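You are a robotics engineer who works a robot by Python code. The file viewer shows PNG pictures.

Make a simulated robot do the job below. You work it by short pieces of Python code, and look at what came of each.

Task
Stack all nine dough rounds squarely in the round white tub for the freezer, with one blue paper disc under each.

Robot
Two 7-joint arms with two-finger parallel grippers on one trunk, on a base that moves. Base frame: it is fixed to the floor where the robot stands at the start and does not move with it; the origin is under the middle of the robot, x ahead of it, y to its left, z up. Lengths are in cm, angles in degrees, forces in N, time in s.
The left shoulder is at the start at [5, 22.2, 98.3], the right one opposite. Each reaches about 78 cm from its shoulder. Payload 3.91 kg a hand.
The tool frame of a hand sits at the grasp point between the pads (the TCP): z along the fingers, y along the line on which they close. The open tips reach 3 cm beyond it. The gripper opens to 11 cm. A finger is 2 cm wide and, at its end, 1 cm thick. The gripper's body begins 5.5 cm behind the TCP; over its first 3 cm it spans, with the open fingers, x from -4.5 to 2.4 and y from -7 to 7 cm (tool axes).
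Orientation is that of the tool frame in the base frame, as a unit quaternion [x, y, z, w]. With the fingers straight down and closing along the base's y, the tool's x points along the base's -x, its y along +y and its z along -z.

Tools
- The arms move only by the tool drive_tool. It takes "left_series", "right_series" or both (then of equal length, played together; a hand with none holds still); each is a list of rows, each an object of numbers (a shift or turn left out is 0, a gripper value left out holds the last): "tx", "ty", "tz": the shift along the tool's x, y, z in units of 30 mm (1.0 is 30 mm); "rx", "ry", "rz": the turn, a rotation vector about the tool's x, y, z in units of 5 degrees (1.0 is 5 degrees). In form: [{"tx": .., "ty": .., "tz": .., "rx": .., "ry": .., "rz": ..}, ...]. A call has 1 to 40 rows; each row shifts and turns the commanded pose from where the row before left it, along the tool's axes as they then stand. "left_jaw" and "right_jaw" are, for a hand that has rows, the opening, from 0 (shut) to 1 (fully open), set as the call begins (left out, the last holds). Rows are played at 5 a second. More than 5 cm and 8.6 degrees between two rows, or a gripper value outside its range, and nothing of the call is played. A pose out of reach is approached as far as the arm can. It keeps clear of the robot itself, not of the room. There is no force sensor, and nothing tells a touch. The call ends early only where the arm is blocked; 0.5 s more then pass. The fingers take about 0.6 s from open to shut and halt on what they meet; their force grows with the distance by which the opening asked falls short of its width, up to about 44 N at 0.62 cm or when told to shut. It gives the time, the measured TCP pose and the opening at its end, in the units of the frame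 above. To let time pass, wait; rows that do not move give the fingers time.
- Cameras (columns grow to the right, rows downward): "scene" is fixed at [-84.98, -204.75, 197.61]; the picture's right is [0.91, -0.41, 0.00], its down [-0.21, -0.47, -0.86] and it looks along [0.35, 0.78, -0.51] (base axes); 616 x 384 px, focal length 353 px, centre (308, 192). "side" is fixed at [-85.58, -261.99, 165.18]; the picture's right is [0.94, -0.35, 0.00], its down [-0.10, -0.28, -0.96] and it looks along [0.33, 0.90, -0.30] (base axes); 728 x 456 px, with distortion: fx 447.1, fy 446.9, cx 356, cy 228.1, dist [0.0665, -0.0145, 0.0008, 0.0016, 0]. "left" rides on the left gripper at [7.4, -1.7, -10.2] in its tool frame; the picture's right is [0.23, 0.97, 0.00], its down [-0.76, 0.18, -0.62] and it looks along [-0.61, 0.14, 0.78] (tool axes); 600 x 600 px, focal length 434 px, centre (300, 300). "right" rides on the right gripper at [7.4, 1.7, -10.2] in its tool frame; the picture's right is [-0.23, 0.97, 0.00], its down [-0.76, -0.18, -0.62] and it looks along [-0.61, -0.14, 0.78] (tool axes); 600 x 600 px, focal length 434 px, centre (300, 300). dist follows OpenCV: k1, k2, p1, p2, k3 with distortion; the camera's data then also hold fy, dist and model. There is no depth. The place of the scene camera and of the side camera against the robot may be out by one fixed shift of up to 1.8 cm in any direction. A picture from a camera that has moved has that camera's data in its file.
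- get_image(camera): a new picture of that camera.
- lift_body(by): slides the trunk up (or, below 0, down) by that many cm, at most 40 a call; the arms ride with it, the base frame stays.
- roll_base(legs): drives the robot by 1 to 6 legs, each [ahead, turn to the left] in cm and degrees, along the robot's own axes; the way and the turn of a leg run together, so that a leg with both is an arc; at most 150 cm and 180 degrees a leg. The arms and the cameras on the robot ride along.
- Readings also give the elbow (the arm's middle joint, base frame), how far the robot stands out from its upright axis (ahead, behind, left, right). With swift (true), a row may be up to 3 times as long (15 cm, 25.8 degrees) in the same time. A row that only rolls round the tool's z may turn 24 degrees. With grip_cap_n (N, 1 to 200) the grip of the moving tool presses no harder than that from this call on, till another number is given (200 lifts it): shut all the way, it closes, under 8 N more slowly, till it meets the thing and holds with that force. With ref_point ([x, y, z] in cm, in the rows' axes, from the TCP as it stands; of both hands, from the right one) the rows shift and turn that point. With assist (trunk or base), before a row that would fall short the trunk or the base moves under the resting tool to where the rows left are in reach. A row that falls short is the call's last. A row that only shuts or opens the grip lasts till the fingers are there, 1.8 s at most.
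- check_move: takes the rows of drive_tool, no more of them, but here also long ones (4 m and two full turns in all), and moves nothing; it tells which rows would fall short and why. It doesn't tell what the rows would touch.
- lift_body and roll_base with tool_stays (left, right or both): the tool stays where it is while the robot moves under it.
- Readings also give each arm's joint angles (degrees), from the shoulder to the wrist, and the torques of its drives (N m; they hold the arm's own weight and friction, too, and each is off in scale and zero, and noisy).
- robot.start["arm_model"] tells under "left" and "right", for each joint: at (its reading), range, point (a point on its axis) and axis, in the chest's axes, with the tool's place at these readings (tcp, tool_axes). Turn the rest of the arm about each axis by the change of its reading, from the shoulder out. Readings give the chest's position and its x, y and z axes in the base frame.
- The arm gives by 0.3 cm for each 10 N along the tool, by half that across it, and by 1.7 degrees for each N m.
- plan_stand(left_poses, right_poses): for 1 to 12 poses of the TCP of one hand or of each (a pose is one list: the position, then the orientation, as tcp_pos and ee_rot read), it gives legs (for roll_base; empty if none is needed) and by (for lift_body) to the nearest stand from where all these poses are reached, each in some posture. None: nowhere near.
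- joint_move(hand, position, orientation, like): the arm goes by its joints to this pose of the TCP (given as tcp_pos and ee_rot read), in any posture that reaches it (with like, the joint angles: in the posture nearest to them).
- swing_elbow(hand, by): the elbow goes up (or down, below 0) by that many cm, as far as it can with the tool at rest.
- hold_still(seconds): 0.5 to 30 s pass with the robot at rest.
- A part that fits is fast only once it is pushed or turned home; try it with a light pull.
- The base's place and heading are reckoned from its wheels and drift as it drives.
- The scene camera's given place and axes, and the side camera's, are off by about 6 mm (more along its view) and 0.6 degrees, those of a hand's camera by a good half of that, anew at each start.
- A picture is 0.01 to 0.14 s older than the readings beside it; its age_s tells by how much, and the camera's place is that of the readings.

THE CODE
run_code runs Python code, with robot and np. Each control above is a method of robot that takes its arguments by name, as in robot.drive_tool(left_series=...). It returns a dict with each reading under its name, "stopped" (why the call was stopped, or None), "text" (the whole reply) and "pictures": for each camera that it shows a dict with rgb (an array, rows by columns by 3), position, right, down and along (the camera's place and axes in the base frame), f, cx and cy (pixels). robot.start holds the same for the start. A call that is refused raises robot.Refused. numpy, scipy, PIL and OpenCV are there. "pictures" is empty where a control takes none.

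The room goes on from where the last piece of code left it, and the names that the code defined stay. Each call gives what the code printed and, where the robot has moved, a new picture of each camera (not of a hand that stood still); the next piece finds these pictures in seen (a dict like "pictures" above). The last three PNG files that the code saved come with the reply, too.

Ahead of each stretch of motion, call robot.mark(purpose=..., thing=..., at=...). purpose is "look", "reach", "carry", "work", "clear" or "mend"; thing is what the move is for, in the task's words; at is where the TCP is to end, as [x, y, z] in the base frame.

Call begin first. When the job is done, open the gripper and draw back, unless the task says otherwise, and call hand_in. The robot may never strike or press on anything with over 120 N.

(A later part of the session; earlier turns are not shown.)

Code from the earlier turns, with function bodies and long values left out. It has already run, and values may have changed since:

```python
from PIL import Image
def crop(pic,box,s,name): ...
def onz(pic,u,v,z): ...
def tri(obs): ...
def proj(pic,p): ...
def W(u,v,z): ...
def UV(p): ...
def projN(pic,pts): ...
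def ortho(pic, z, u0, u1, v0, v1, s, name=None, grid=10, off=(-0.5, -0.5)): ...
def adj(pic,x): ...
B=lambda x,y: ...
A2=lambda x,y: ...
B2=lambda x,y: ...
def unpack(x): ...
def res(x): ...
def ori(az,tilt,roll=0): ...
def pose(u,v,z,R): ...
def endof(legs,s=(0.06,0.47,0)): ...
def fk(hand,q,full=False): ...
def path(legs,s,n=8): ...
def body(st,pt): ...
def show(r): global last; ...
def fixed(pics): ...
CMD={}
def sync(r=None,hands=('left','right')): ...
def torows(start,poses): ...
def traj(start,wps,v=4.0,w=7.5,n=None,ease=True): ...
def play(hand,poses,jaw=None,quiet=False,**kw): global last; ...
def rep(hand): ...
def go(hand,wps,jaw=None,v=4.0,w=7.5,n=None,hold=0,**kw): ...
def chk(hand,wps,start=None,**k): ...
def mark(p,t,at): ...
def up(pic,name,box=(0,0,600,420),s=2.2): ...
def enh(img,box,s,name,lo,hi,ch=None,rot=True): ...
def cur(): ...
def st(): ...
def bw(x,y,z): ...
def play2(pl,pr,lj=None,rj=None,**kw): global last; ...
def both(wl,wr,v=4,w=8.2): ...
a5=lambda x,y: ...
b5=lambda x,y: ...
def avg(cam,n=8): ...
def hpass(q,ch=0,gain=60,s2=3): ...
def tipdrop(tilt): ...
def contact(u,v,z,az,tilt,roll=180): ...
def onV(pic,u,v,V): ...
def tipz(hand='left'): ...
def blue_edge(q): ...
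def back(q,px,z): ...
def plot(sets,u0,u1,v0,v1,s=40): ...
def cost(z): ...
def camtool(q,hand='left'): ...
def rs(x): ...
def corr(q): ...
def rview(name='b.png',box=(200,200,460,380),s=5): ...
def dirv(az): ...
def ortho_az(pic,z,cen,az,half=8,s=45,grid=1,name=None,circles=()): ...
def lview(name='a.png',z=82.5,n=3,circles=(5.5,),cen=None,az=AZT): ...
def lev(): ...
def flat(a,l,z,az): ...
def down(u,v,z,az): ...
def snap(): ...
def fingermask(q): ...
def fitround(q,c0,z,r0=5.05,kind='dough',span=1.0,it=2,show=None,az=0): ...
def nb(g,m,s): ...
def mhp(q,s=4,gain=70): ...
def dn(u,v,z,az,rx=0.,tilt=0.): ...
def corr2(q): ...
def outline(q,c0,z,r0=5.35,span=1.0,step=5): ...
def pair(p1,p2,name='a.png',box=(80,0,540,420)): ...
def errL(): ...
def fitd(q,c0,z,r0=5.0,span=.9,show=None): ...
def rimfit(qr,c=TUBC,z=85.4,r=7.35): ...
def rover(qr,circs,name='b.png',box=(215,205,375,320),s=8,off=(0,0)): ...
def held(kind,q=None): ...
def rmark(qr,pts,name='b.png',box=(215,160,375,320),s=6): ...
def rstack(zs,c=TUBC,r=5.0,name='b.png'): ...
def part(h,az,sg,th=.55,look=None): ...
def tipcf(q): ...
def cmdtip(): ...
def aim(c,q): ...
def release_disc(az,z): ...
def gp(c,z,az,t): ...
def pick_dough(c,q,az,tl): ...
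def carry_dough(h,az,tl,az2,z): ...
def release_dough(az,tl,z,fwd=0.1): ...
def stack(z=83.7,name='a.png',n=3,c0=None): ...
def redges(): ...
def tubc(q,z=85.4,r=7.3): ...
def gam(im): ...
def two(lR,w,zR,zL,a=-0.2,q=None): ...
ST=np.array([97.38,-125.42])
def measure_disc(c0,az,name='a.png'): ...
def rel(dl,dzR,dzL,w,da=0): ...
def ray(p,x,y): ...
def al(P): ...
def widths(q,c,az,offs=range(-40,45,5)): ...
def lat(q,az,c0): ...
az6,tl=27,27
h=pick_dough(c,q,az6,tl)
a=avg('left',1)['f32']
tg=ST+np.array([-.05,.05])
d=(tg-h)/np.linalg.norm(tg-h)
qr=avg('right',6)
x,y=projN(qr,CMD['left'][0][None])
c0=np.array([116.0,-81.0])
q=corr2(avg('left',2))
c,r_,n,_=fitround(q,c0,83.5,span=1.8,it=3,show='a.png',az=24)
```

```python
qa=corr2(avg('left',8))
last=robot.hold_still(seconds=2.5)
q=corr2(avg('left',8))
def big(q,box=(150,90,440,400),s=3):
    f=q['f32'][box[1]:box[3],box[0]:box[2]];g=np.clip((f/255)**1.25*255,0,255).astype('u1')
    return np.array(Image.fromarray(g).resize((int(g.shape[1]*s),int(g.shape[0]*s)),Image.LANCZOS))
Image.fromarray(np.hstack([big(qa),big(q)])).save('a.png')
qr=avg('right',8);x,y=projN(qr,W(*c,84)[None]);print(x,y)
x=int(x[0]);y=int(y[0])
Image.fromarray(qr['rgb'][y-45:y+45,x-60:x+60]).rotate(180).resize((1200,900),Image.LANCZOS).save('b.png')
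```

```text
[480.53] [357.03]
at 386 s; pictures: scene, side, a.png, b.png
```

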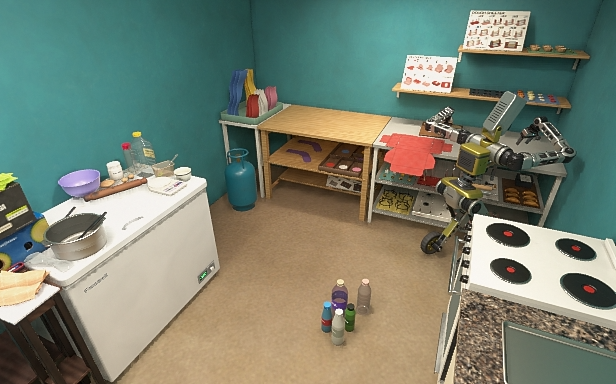

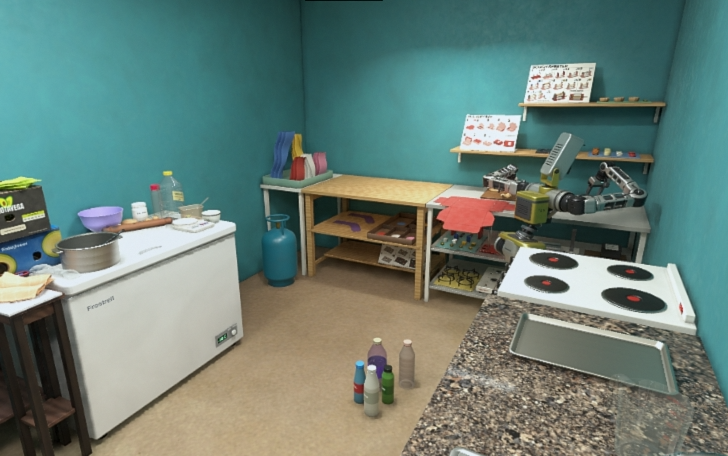

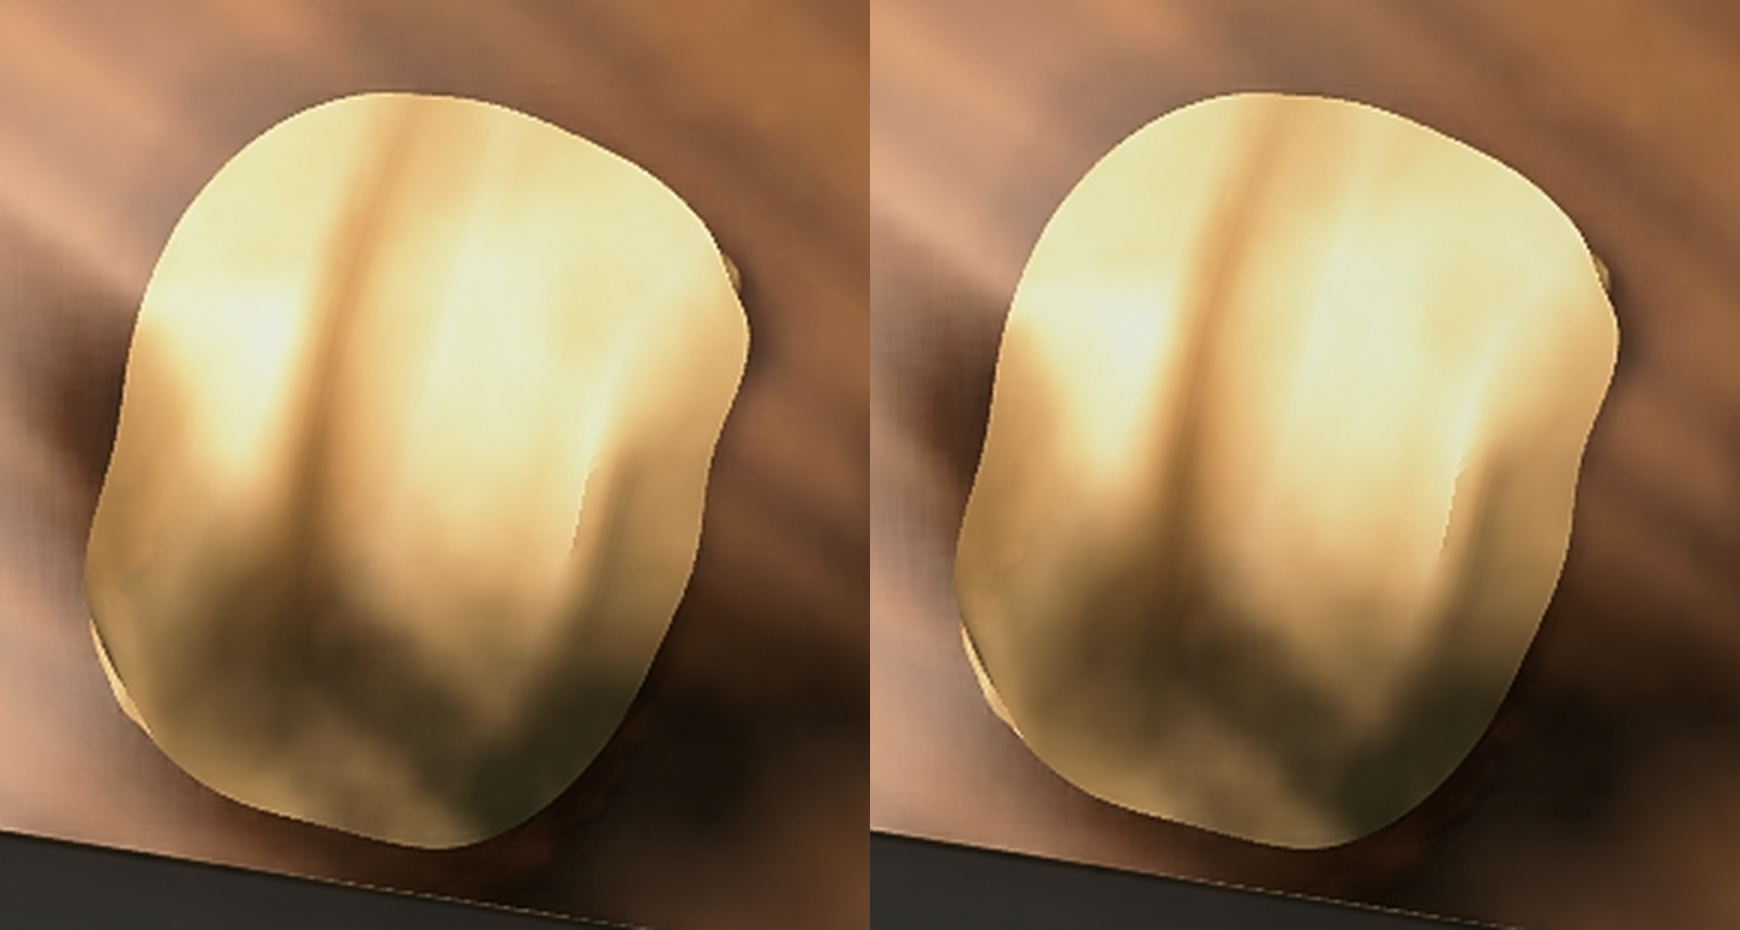

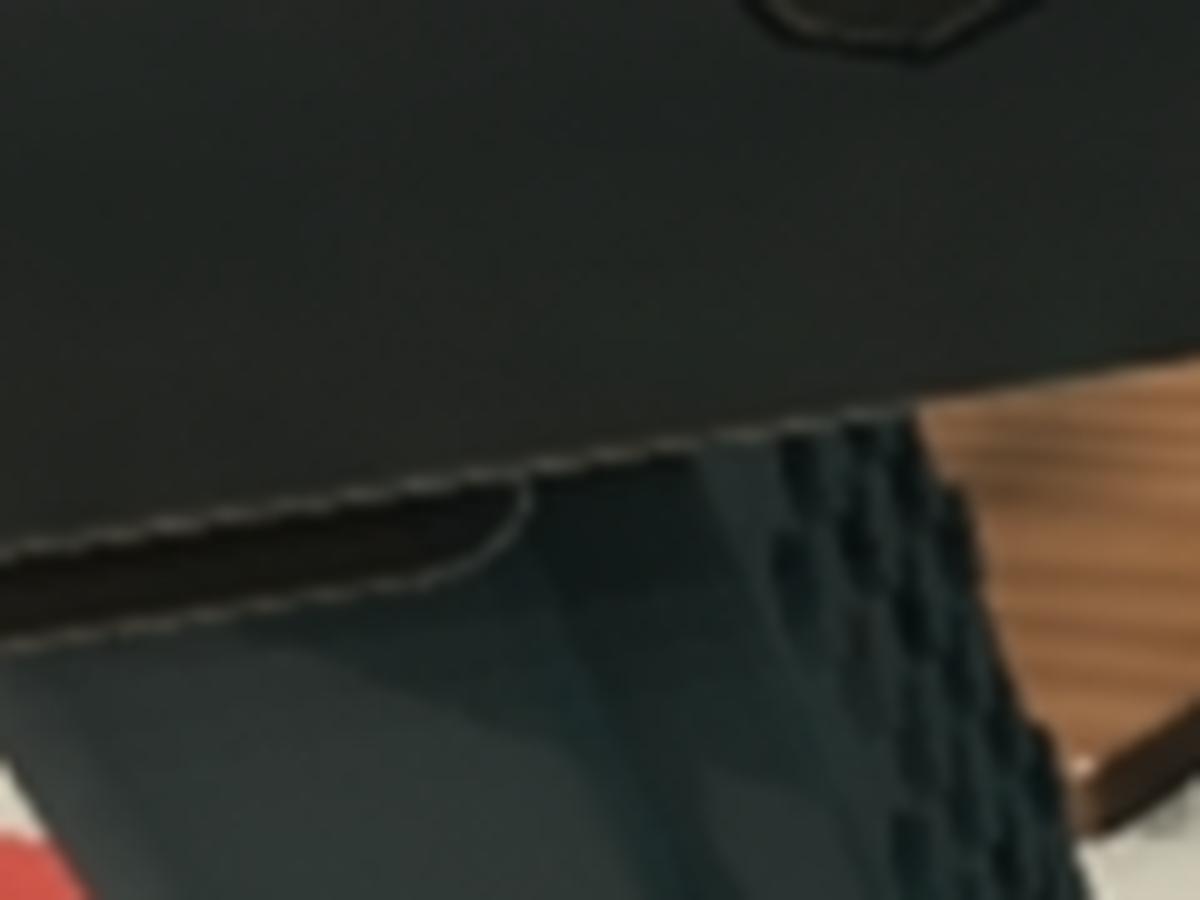

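```python
az=24;Ld=dirv(az+90);Ad=dirv(az);cw=c.copy();q0=q
pA=cw+6.5*Ld-4*Ad;pB=cw-9*Ld-4*Ad
mark('look','dough round',dn(*pB,86.5,az)[0])
go('left',[dn(*pA,86.5,az)],jaw=0.0,quiet=True);qA=corr2(avg('left',8))
go('left',[dn(*((pA+pB)/2),87.2,az),dn(*pB,86.5,az)],quiet=True);qB=corr2(avg('left',8))
Image.fromarray(np.hstack([ortho_az(x,83.45,cw,az,7,55,circles=(4.95,)) for x in (qA,qB)])).save('a.png')
Image.fromarray(np.hstack([qA['rgb'],qB['rgb']])).save('b.png')
```

```text
at 389 s; pictures: scene, left, side, a.png, b.png
```

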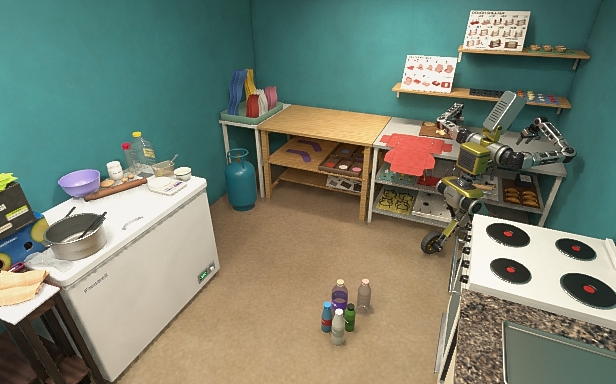

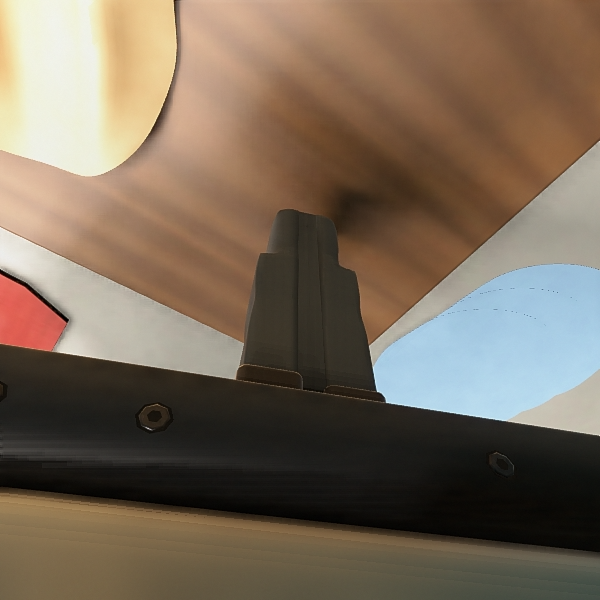

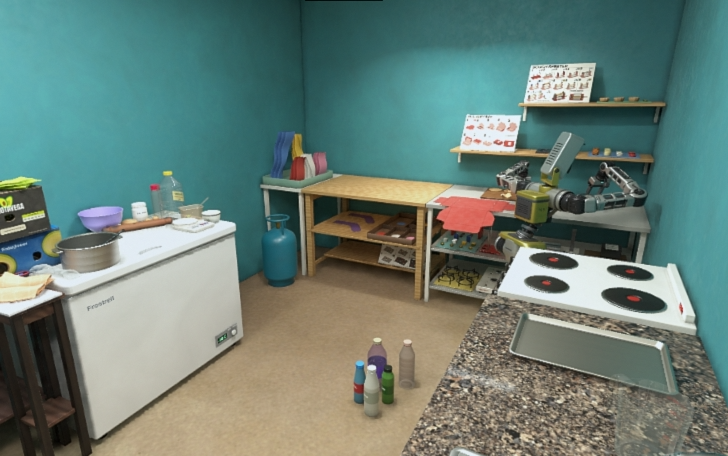

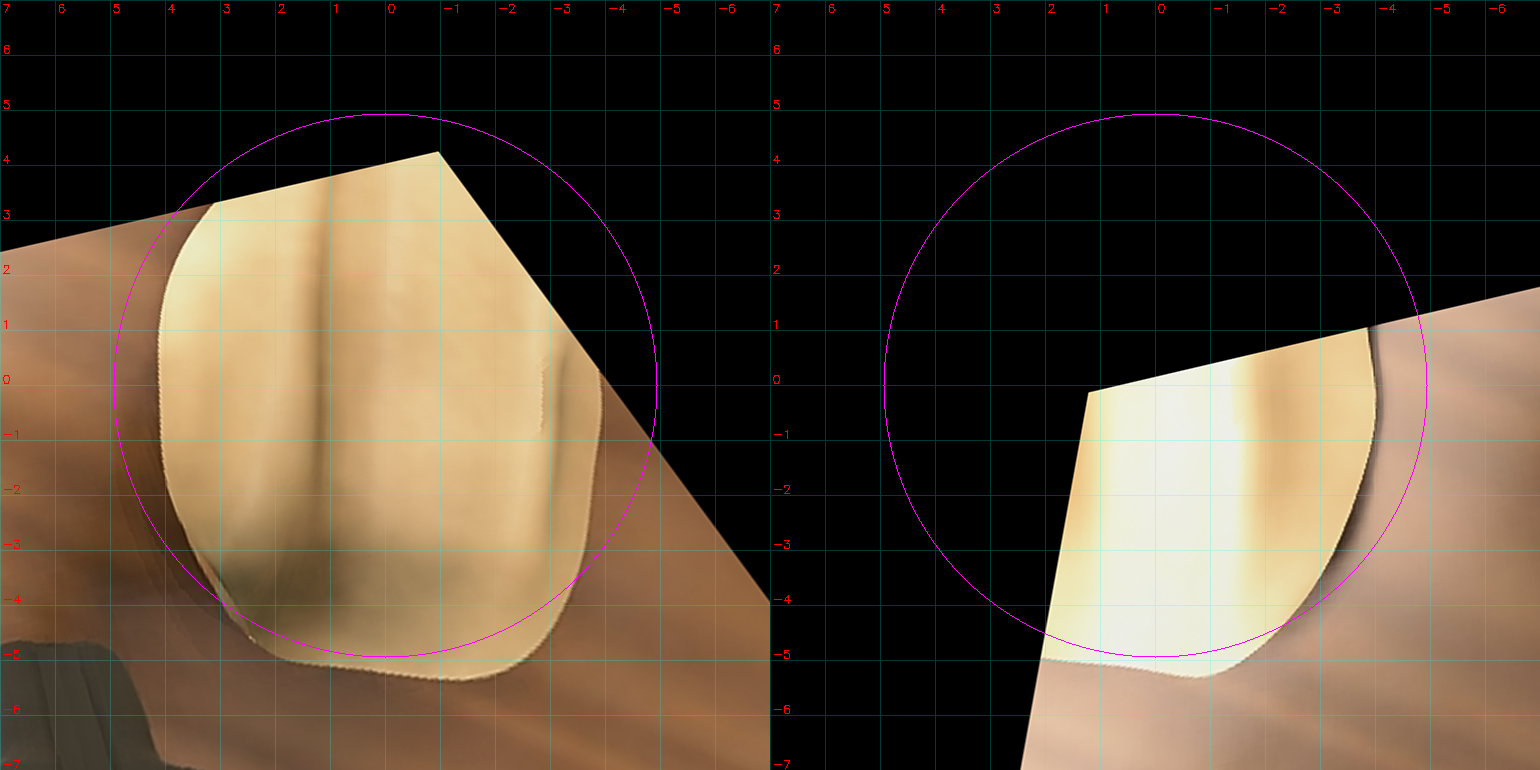

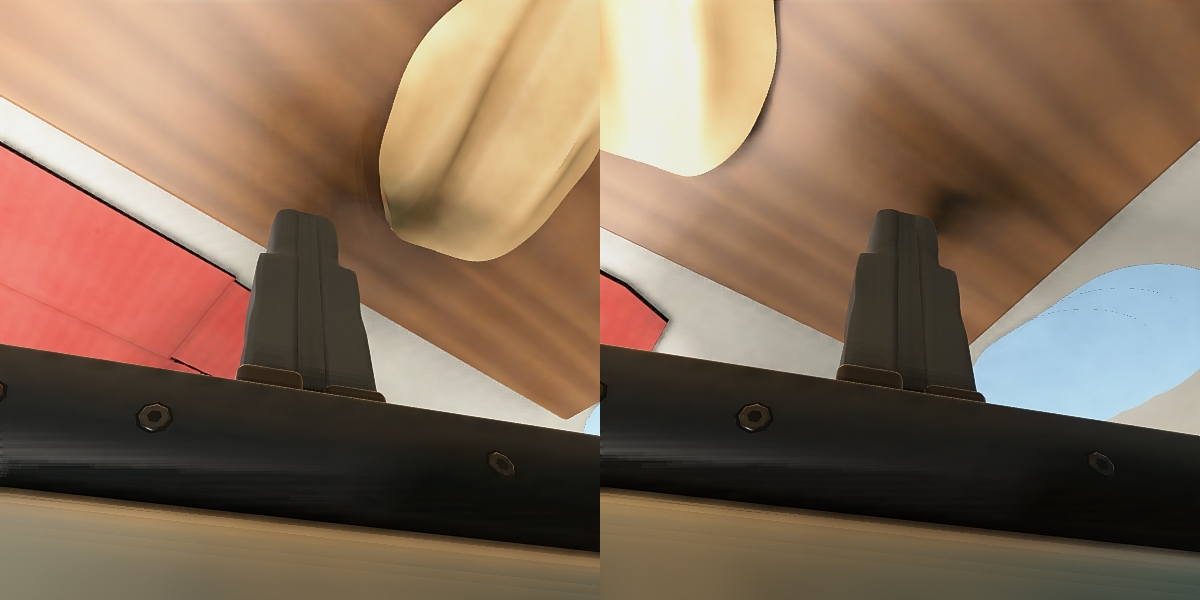

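```python
e=(tipcf(qB)-cmdtip())[:2];print(e)
def P_(l,z,a=0,rx=0): return dn(*(cw+l*Ld+a*Ad-e),z,az,rx)
mark('mend','dough round',P_(-.65,83.45)[0])
go('left',[P_(-3,86.6,-1.5),P_(0.2,85.6)],jaw=0.43,quiet=True)
q1=corr2(avg('left',3));print(tipcf(q1))
e=(tipcf(q1)-cmdtip())[:2]
go('left',[P_(0.15,85.0),P_(-0.4,84.3),P_(-0.7,83.45)],n=5)
q2=corr2(avg('left',3));print(tipcf(q2))
Image.fromarray(np.hstack([ortho_az(x,83.5,cw,az,7,55,circles=(4.95,)) for x in (q1,q2)])).save('a.png')
```

```text
[-0.26 -0.16]
[115.97 -80.69  85.99]
t 391.7 left [116.06 -81.97  86.58] err [-0.01 -0.12  0.13] 0.1 w 4.71 q [83.4, 87.2, -70.3, 53.7, 81.9, -100.5, -147.3] elb [ 87.87 -79.49 100.26] chest z 100.47
[115.96 -81.78  83.71]
at 392 s; pictures: scene, left, side, a.png
```

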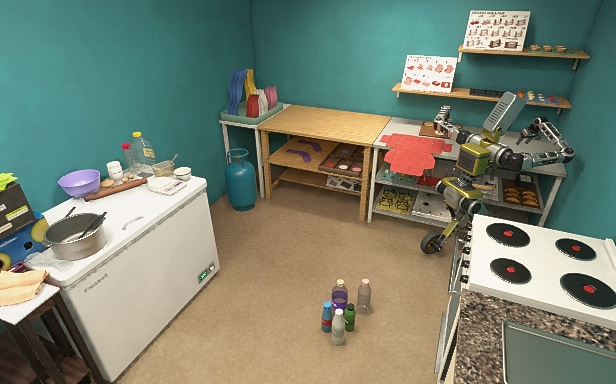

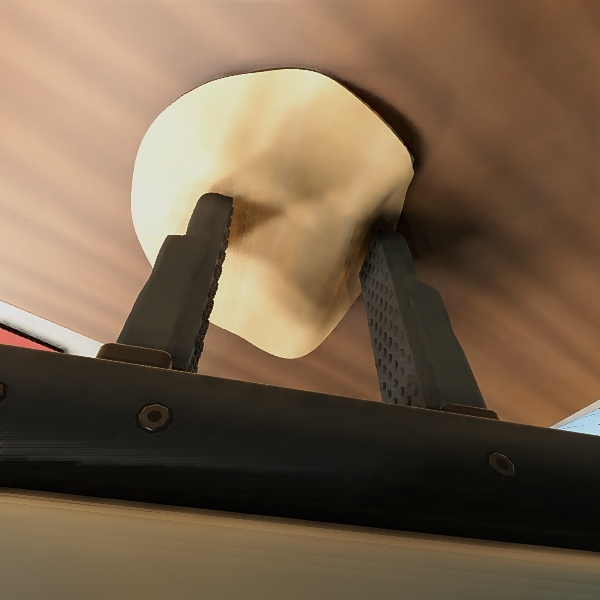

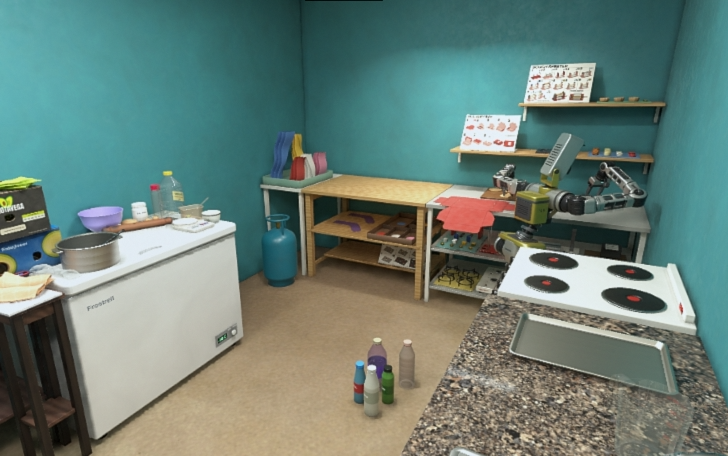

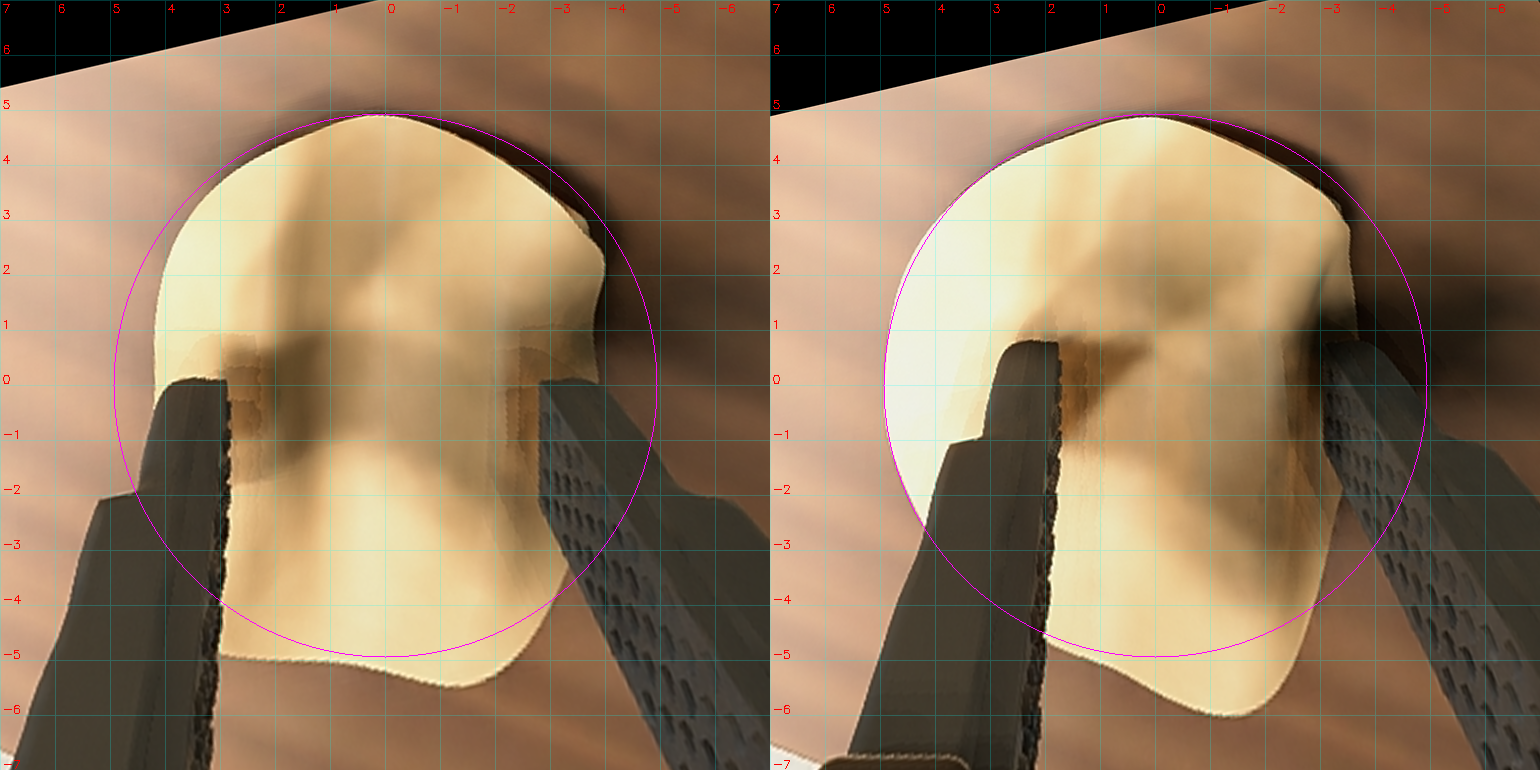

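```python
g=P_(-0.7,83.33,0,0.3)
go('left',[g],n=1,quiet=True)
go('left',[g],jaw=0.58,n=1)
q1=corr2(avg('left',3));print(tipcf(q1))
Image.fromarray(np.hstack([ortho_az(x,83.5,cw,az,7,55,circles=(4.95,)) for x in (q2,q1)])).save('a.png')
```

```text
t 392.9 left [116.02 -81.96  86.56] err [-0.06 -0.1   0.23] 0.2 w 6.35 q [83.2, 87.4, -70.4, 54.2, 81.9, -100.3, -146.9] elb [ 87.65 -79.46 100.94] chest z 100.47
[115.9  -81.81  83.65]
at 393 s; pictures: scene, left, side, a.png
```

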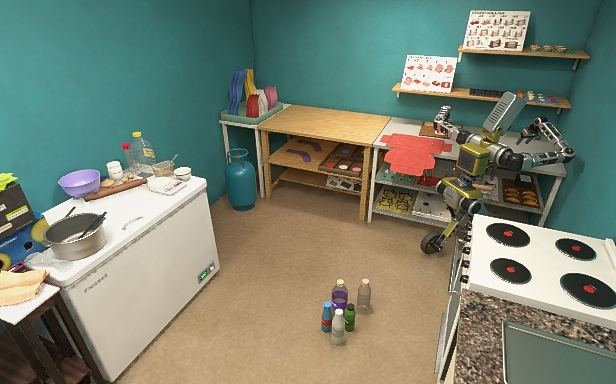

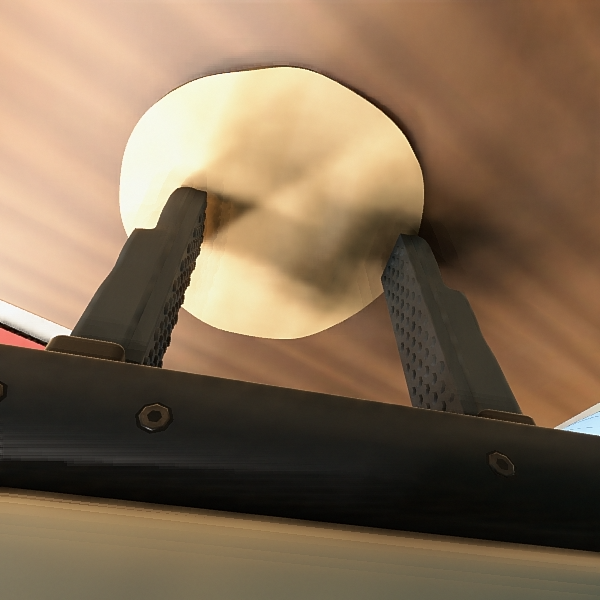

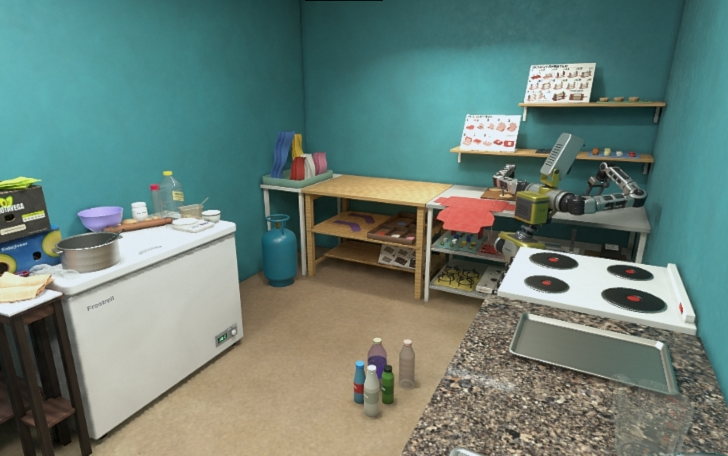

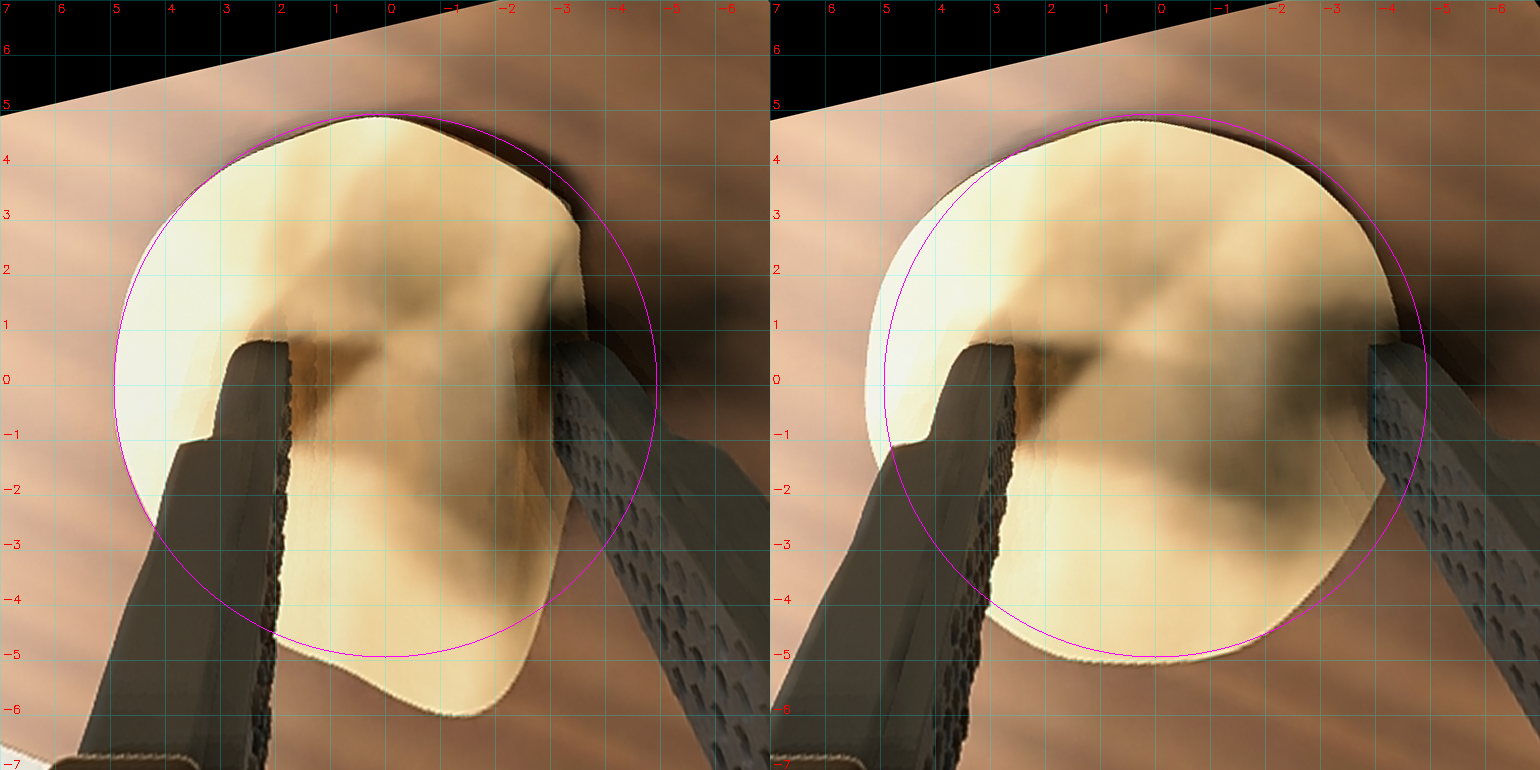

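```python
last=robot.hold_still(seconds=2)
go('left',[P_(-0.6,84.6)],n=1,quiet=True)
go('left',[P_(0.35,86.0)],jaw=1.0,n=2)
q=corr2(avg('left',6));print(tipcf(q))
print(fitround(q,cw+.35*Ld,83.55,span=1.0)[:3])
ortho_az(q,83.5,cw,az,7,60,circles=(4.95,),name='a.png');
```

```text
t 396.4 left [115.7  -80.92  89.02] err [ 0.05 -0.03  0.02] 0.5 w 10.99 q [86.4, 87.0, -67.3, 52.5, 78.0, -105.3, -149.1] elb [ 87.89 -79.78 101.18] chest z 100.46
[115.62 -80.89  86.08]
(array([115.52, -80.97]), np.float64(4.957698433663345), 57)
at 396 s; pictures: scene, left, side, a.png
```

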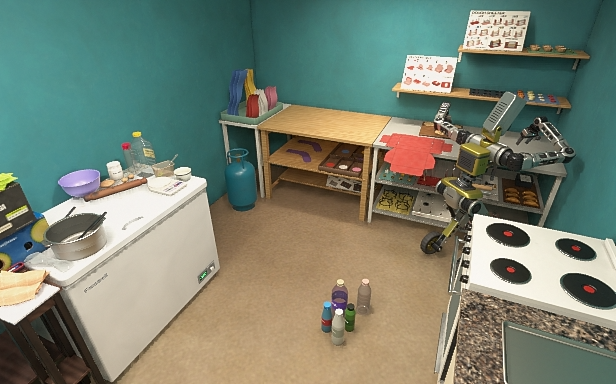

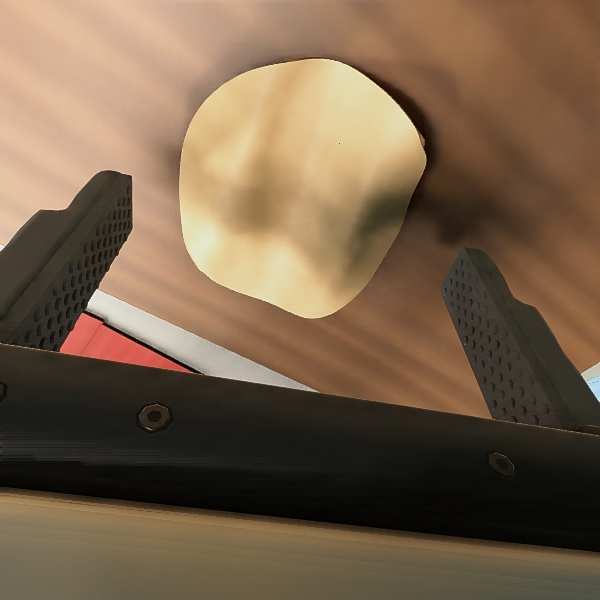

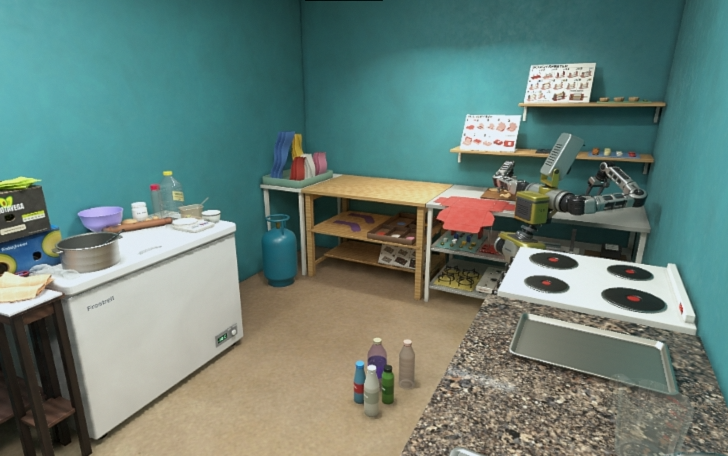

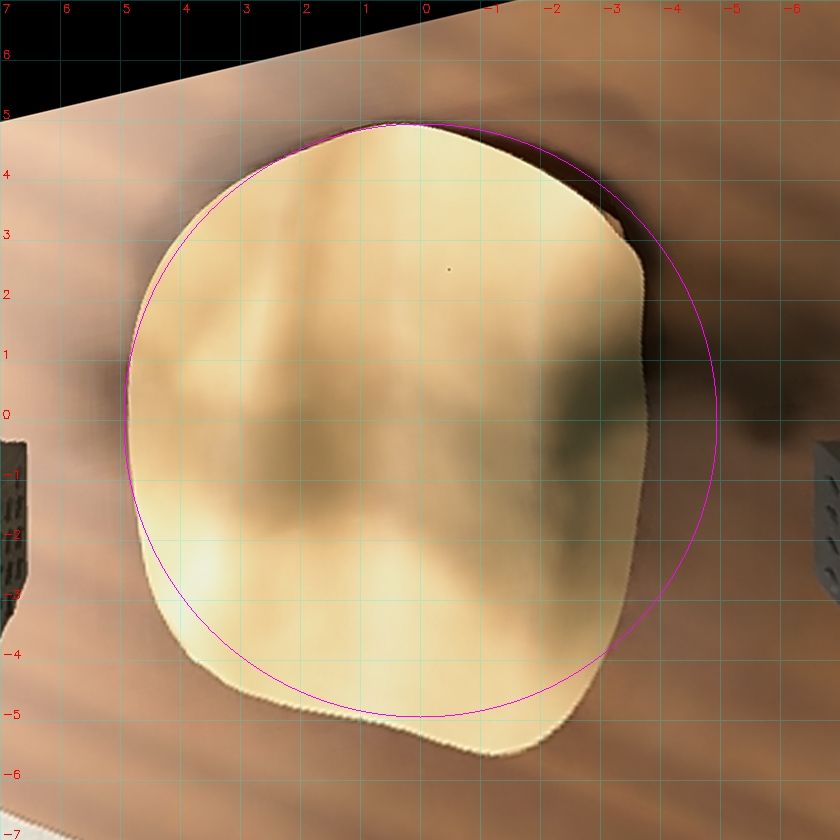

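```python
e=(tipcf(q)-cmdtip())[:2];q0=q
go('left',[P_(0.35,85.6)],jaw=0.45,n=1,quiet=True)
g=P_(0.35,83.3,0,0.0)
go('left',[P_(0.35,84.3),g],n=3)
q1=corr2(avg('left',3));print(tipcf(q1))
go('left',[g],jaw=0.38,n=1)
q2=corr2(avg('left',3))
Image.fromarray(np.hstack([ortho_az(x,83.5,cw,az,7,55,circles=(4.95,)) for x in (q1,q2)])).save('a.png')
```

```text
t 398.4 left [115.66 -80.66  86.53] err [-0.01  0.14  0.23] 0.1 w 4.97 q [82.2, 88.8, -69.6, 54.0, 82.5, -100.1, -148.4] elb [ 87.49 -78.83 100.82] chest z 100.43
[115.43 -80.62  83.72]
t 398.9 left [115.64 -80.67  86.53] err [-0.03  0.13  0.23] 0.3 w 4.03 q [82.1, 88.9, -69.6, 54.4, 82.5, -100.0, -148.1] elb [ 87.18 -79.25 100.81] chest z 100.42
at 399 s; pictures: scene, left, side, a.png
```

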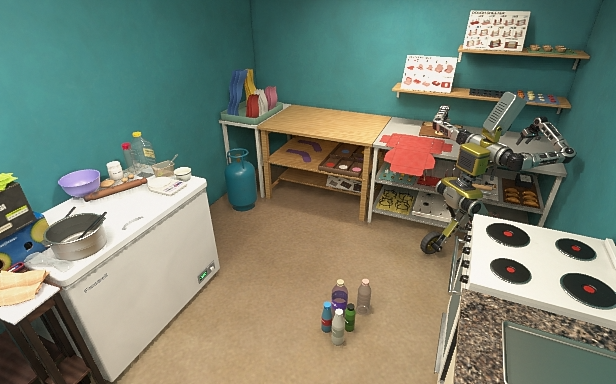

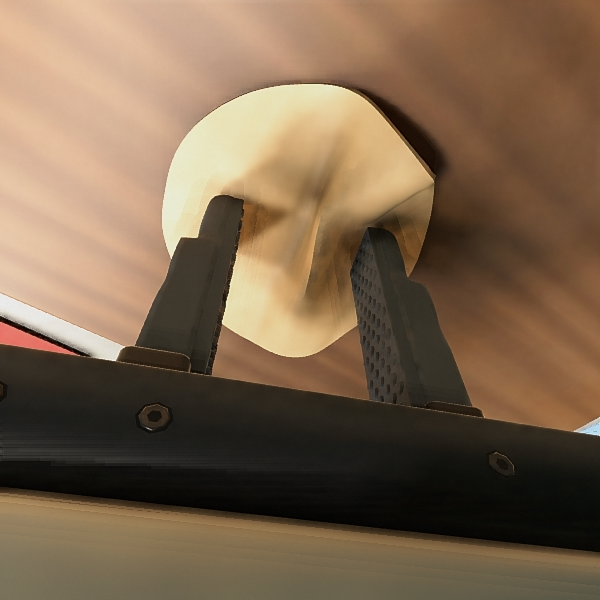

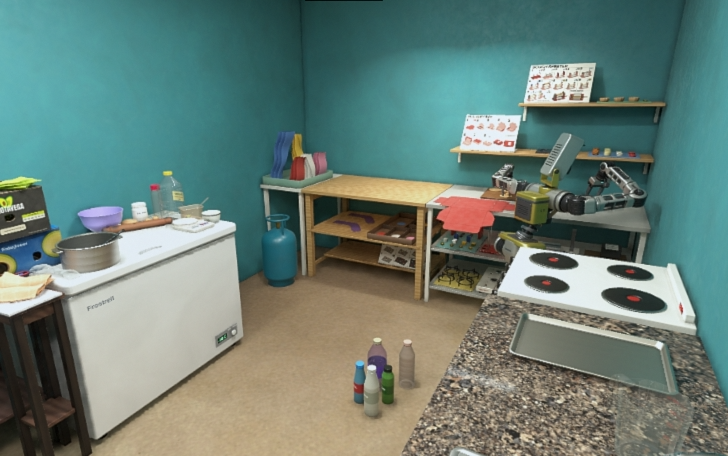

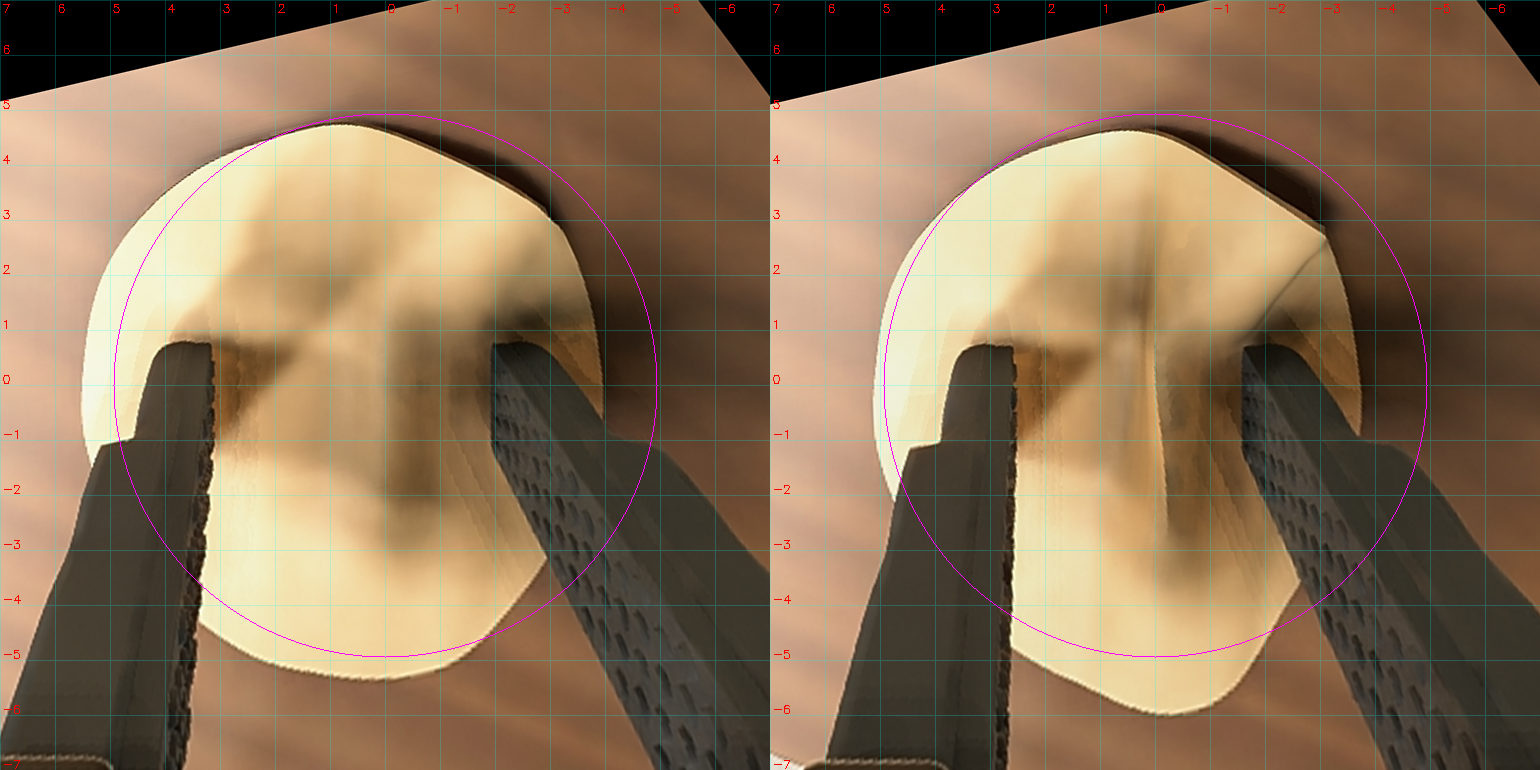

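```python
go('left',[g],jaw=0.54,n=1)
q1=corr2(avg('left',3))
go('left',[P_(0.4,84.6)],n=1,quiet=True)
go('left',[P_(0.6,86.0)],jaw=1.0,n=2)
q=corr2(avg('left',6));print(tipcf(q))
Image.fromarray(np.hstack([ortho_az(x,83.5,cw+.7*Ld,az,7,55,circles=(4.95,)) for x in (q1,q)])).save('a.png')
```

```text
t 399.5 left [115.65 -80.89  86.71] err [-0.02 -0.09  0.41] 0.3 w 5.87 q [82.2, 88.7, -69.5, 53.9, 82.5, -100.3, -148.4] elb [ 87.14 -78.81 101.07] chest z 100.42
t 401.0 left [115.64 -80.53  89.17] err [0.07 0.04 0.17] 0.4 w 11.02 q [85.6, 87.3, -66.0, 52.1, 77.7, -105.6, -149.6] elb [ 87.65 -79.42 101.2 ] chest z 100.39
[115.44 -80.58  86.18]
at 401 s; pictures: scene, left, side, a.png
```

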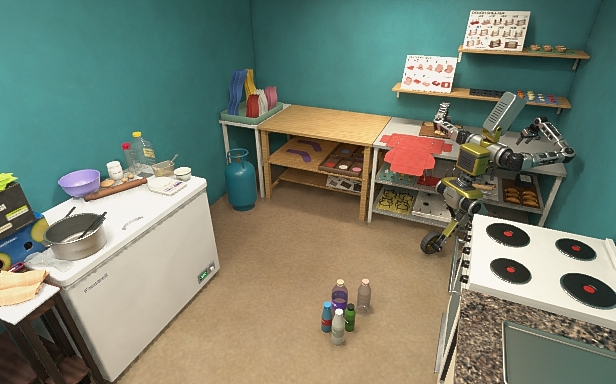

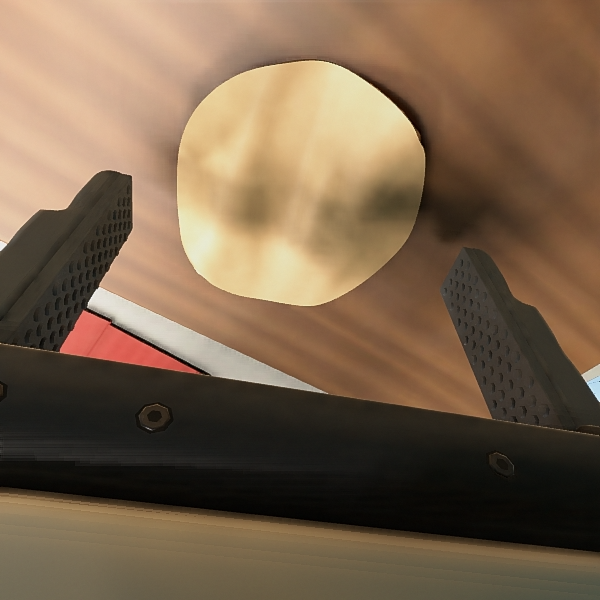

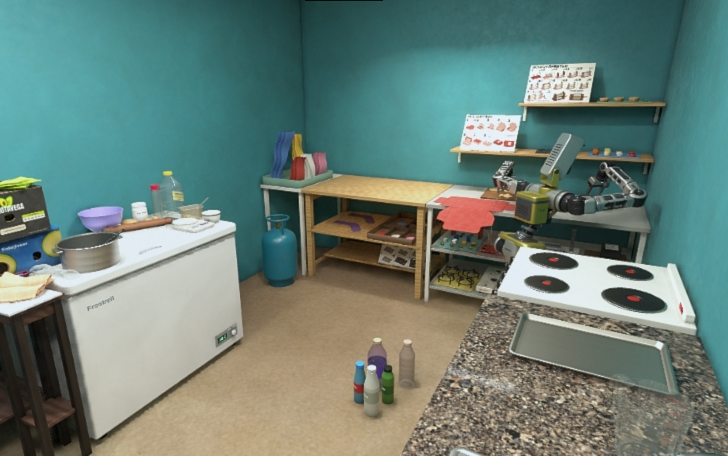

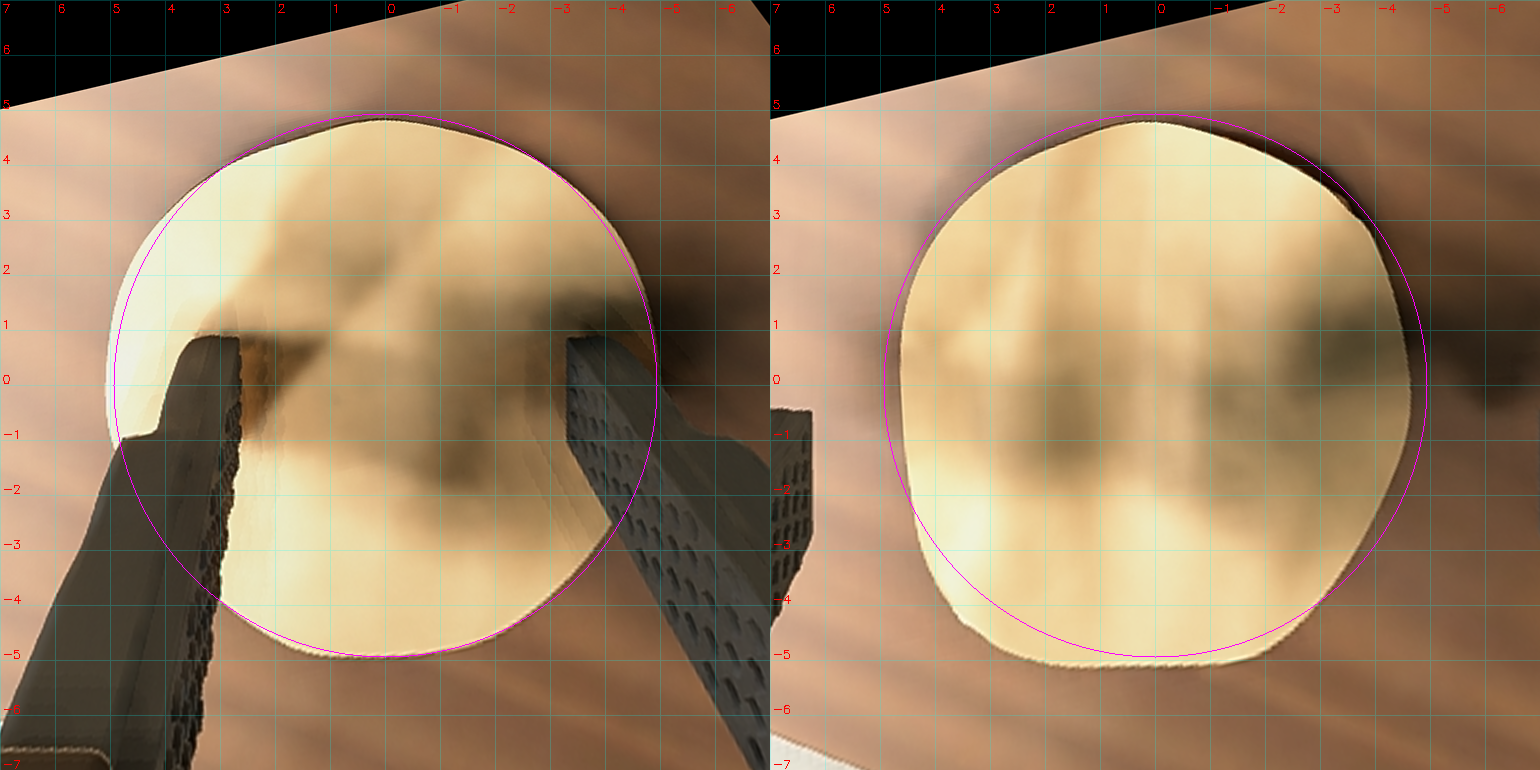

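```python
e=(tipcf(q)-cmdtip())[:2];q0=q
go('left',[P_(1.65,85.4)],jaw=0.385,n=1,quiet=True)
g=P_(1.62,83.3,0,0.0)
go('left',[P_(1.62,84.2),g],n=3)
q1=corr2(avg('left',3));print(tipcf(q1))
go('left',[g],jaw=0.335,n=1)
q2=corr2(avg('left',3))
Image.fromarray(np.hstack([ortho_az(x,83.5,cw+.7*Ld,az,7,55,circles=(4.95,)) for x in (q1,q2)])).save('a.png')
```

```text
t 402.7 left [115.26 -79.74  86.58] err [ 0.01 -0.11  0.28] 0.4 w 4.22 q [81.3, 89.9, -68.9, 53.8, 82.8, -100.2, -149.6] elb [ 86.71 -78.48 100.97] chest z 100.41
[115.13 -79.61  83.68]
t 403.7 left [115.25 -79.75  86.56] err [-0.01 -0.13  0.26] 0.3 w 3.65 q [81.1, 90.3, -68.9, 54.4, 83.0, -99.8, -149.6] elb [ 86.91 -78.47 101.08] chest z 100.4
at 404 s; pictures: scene, left, side, a.png
```

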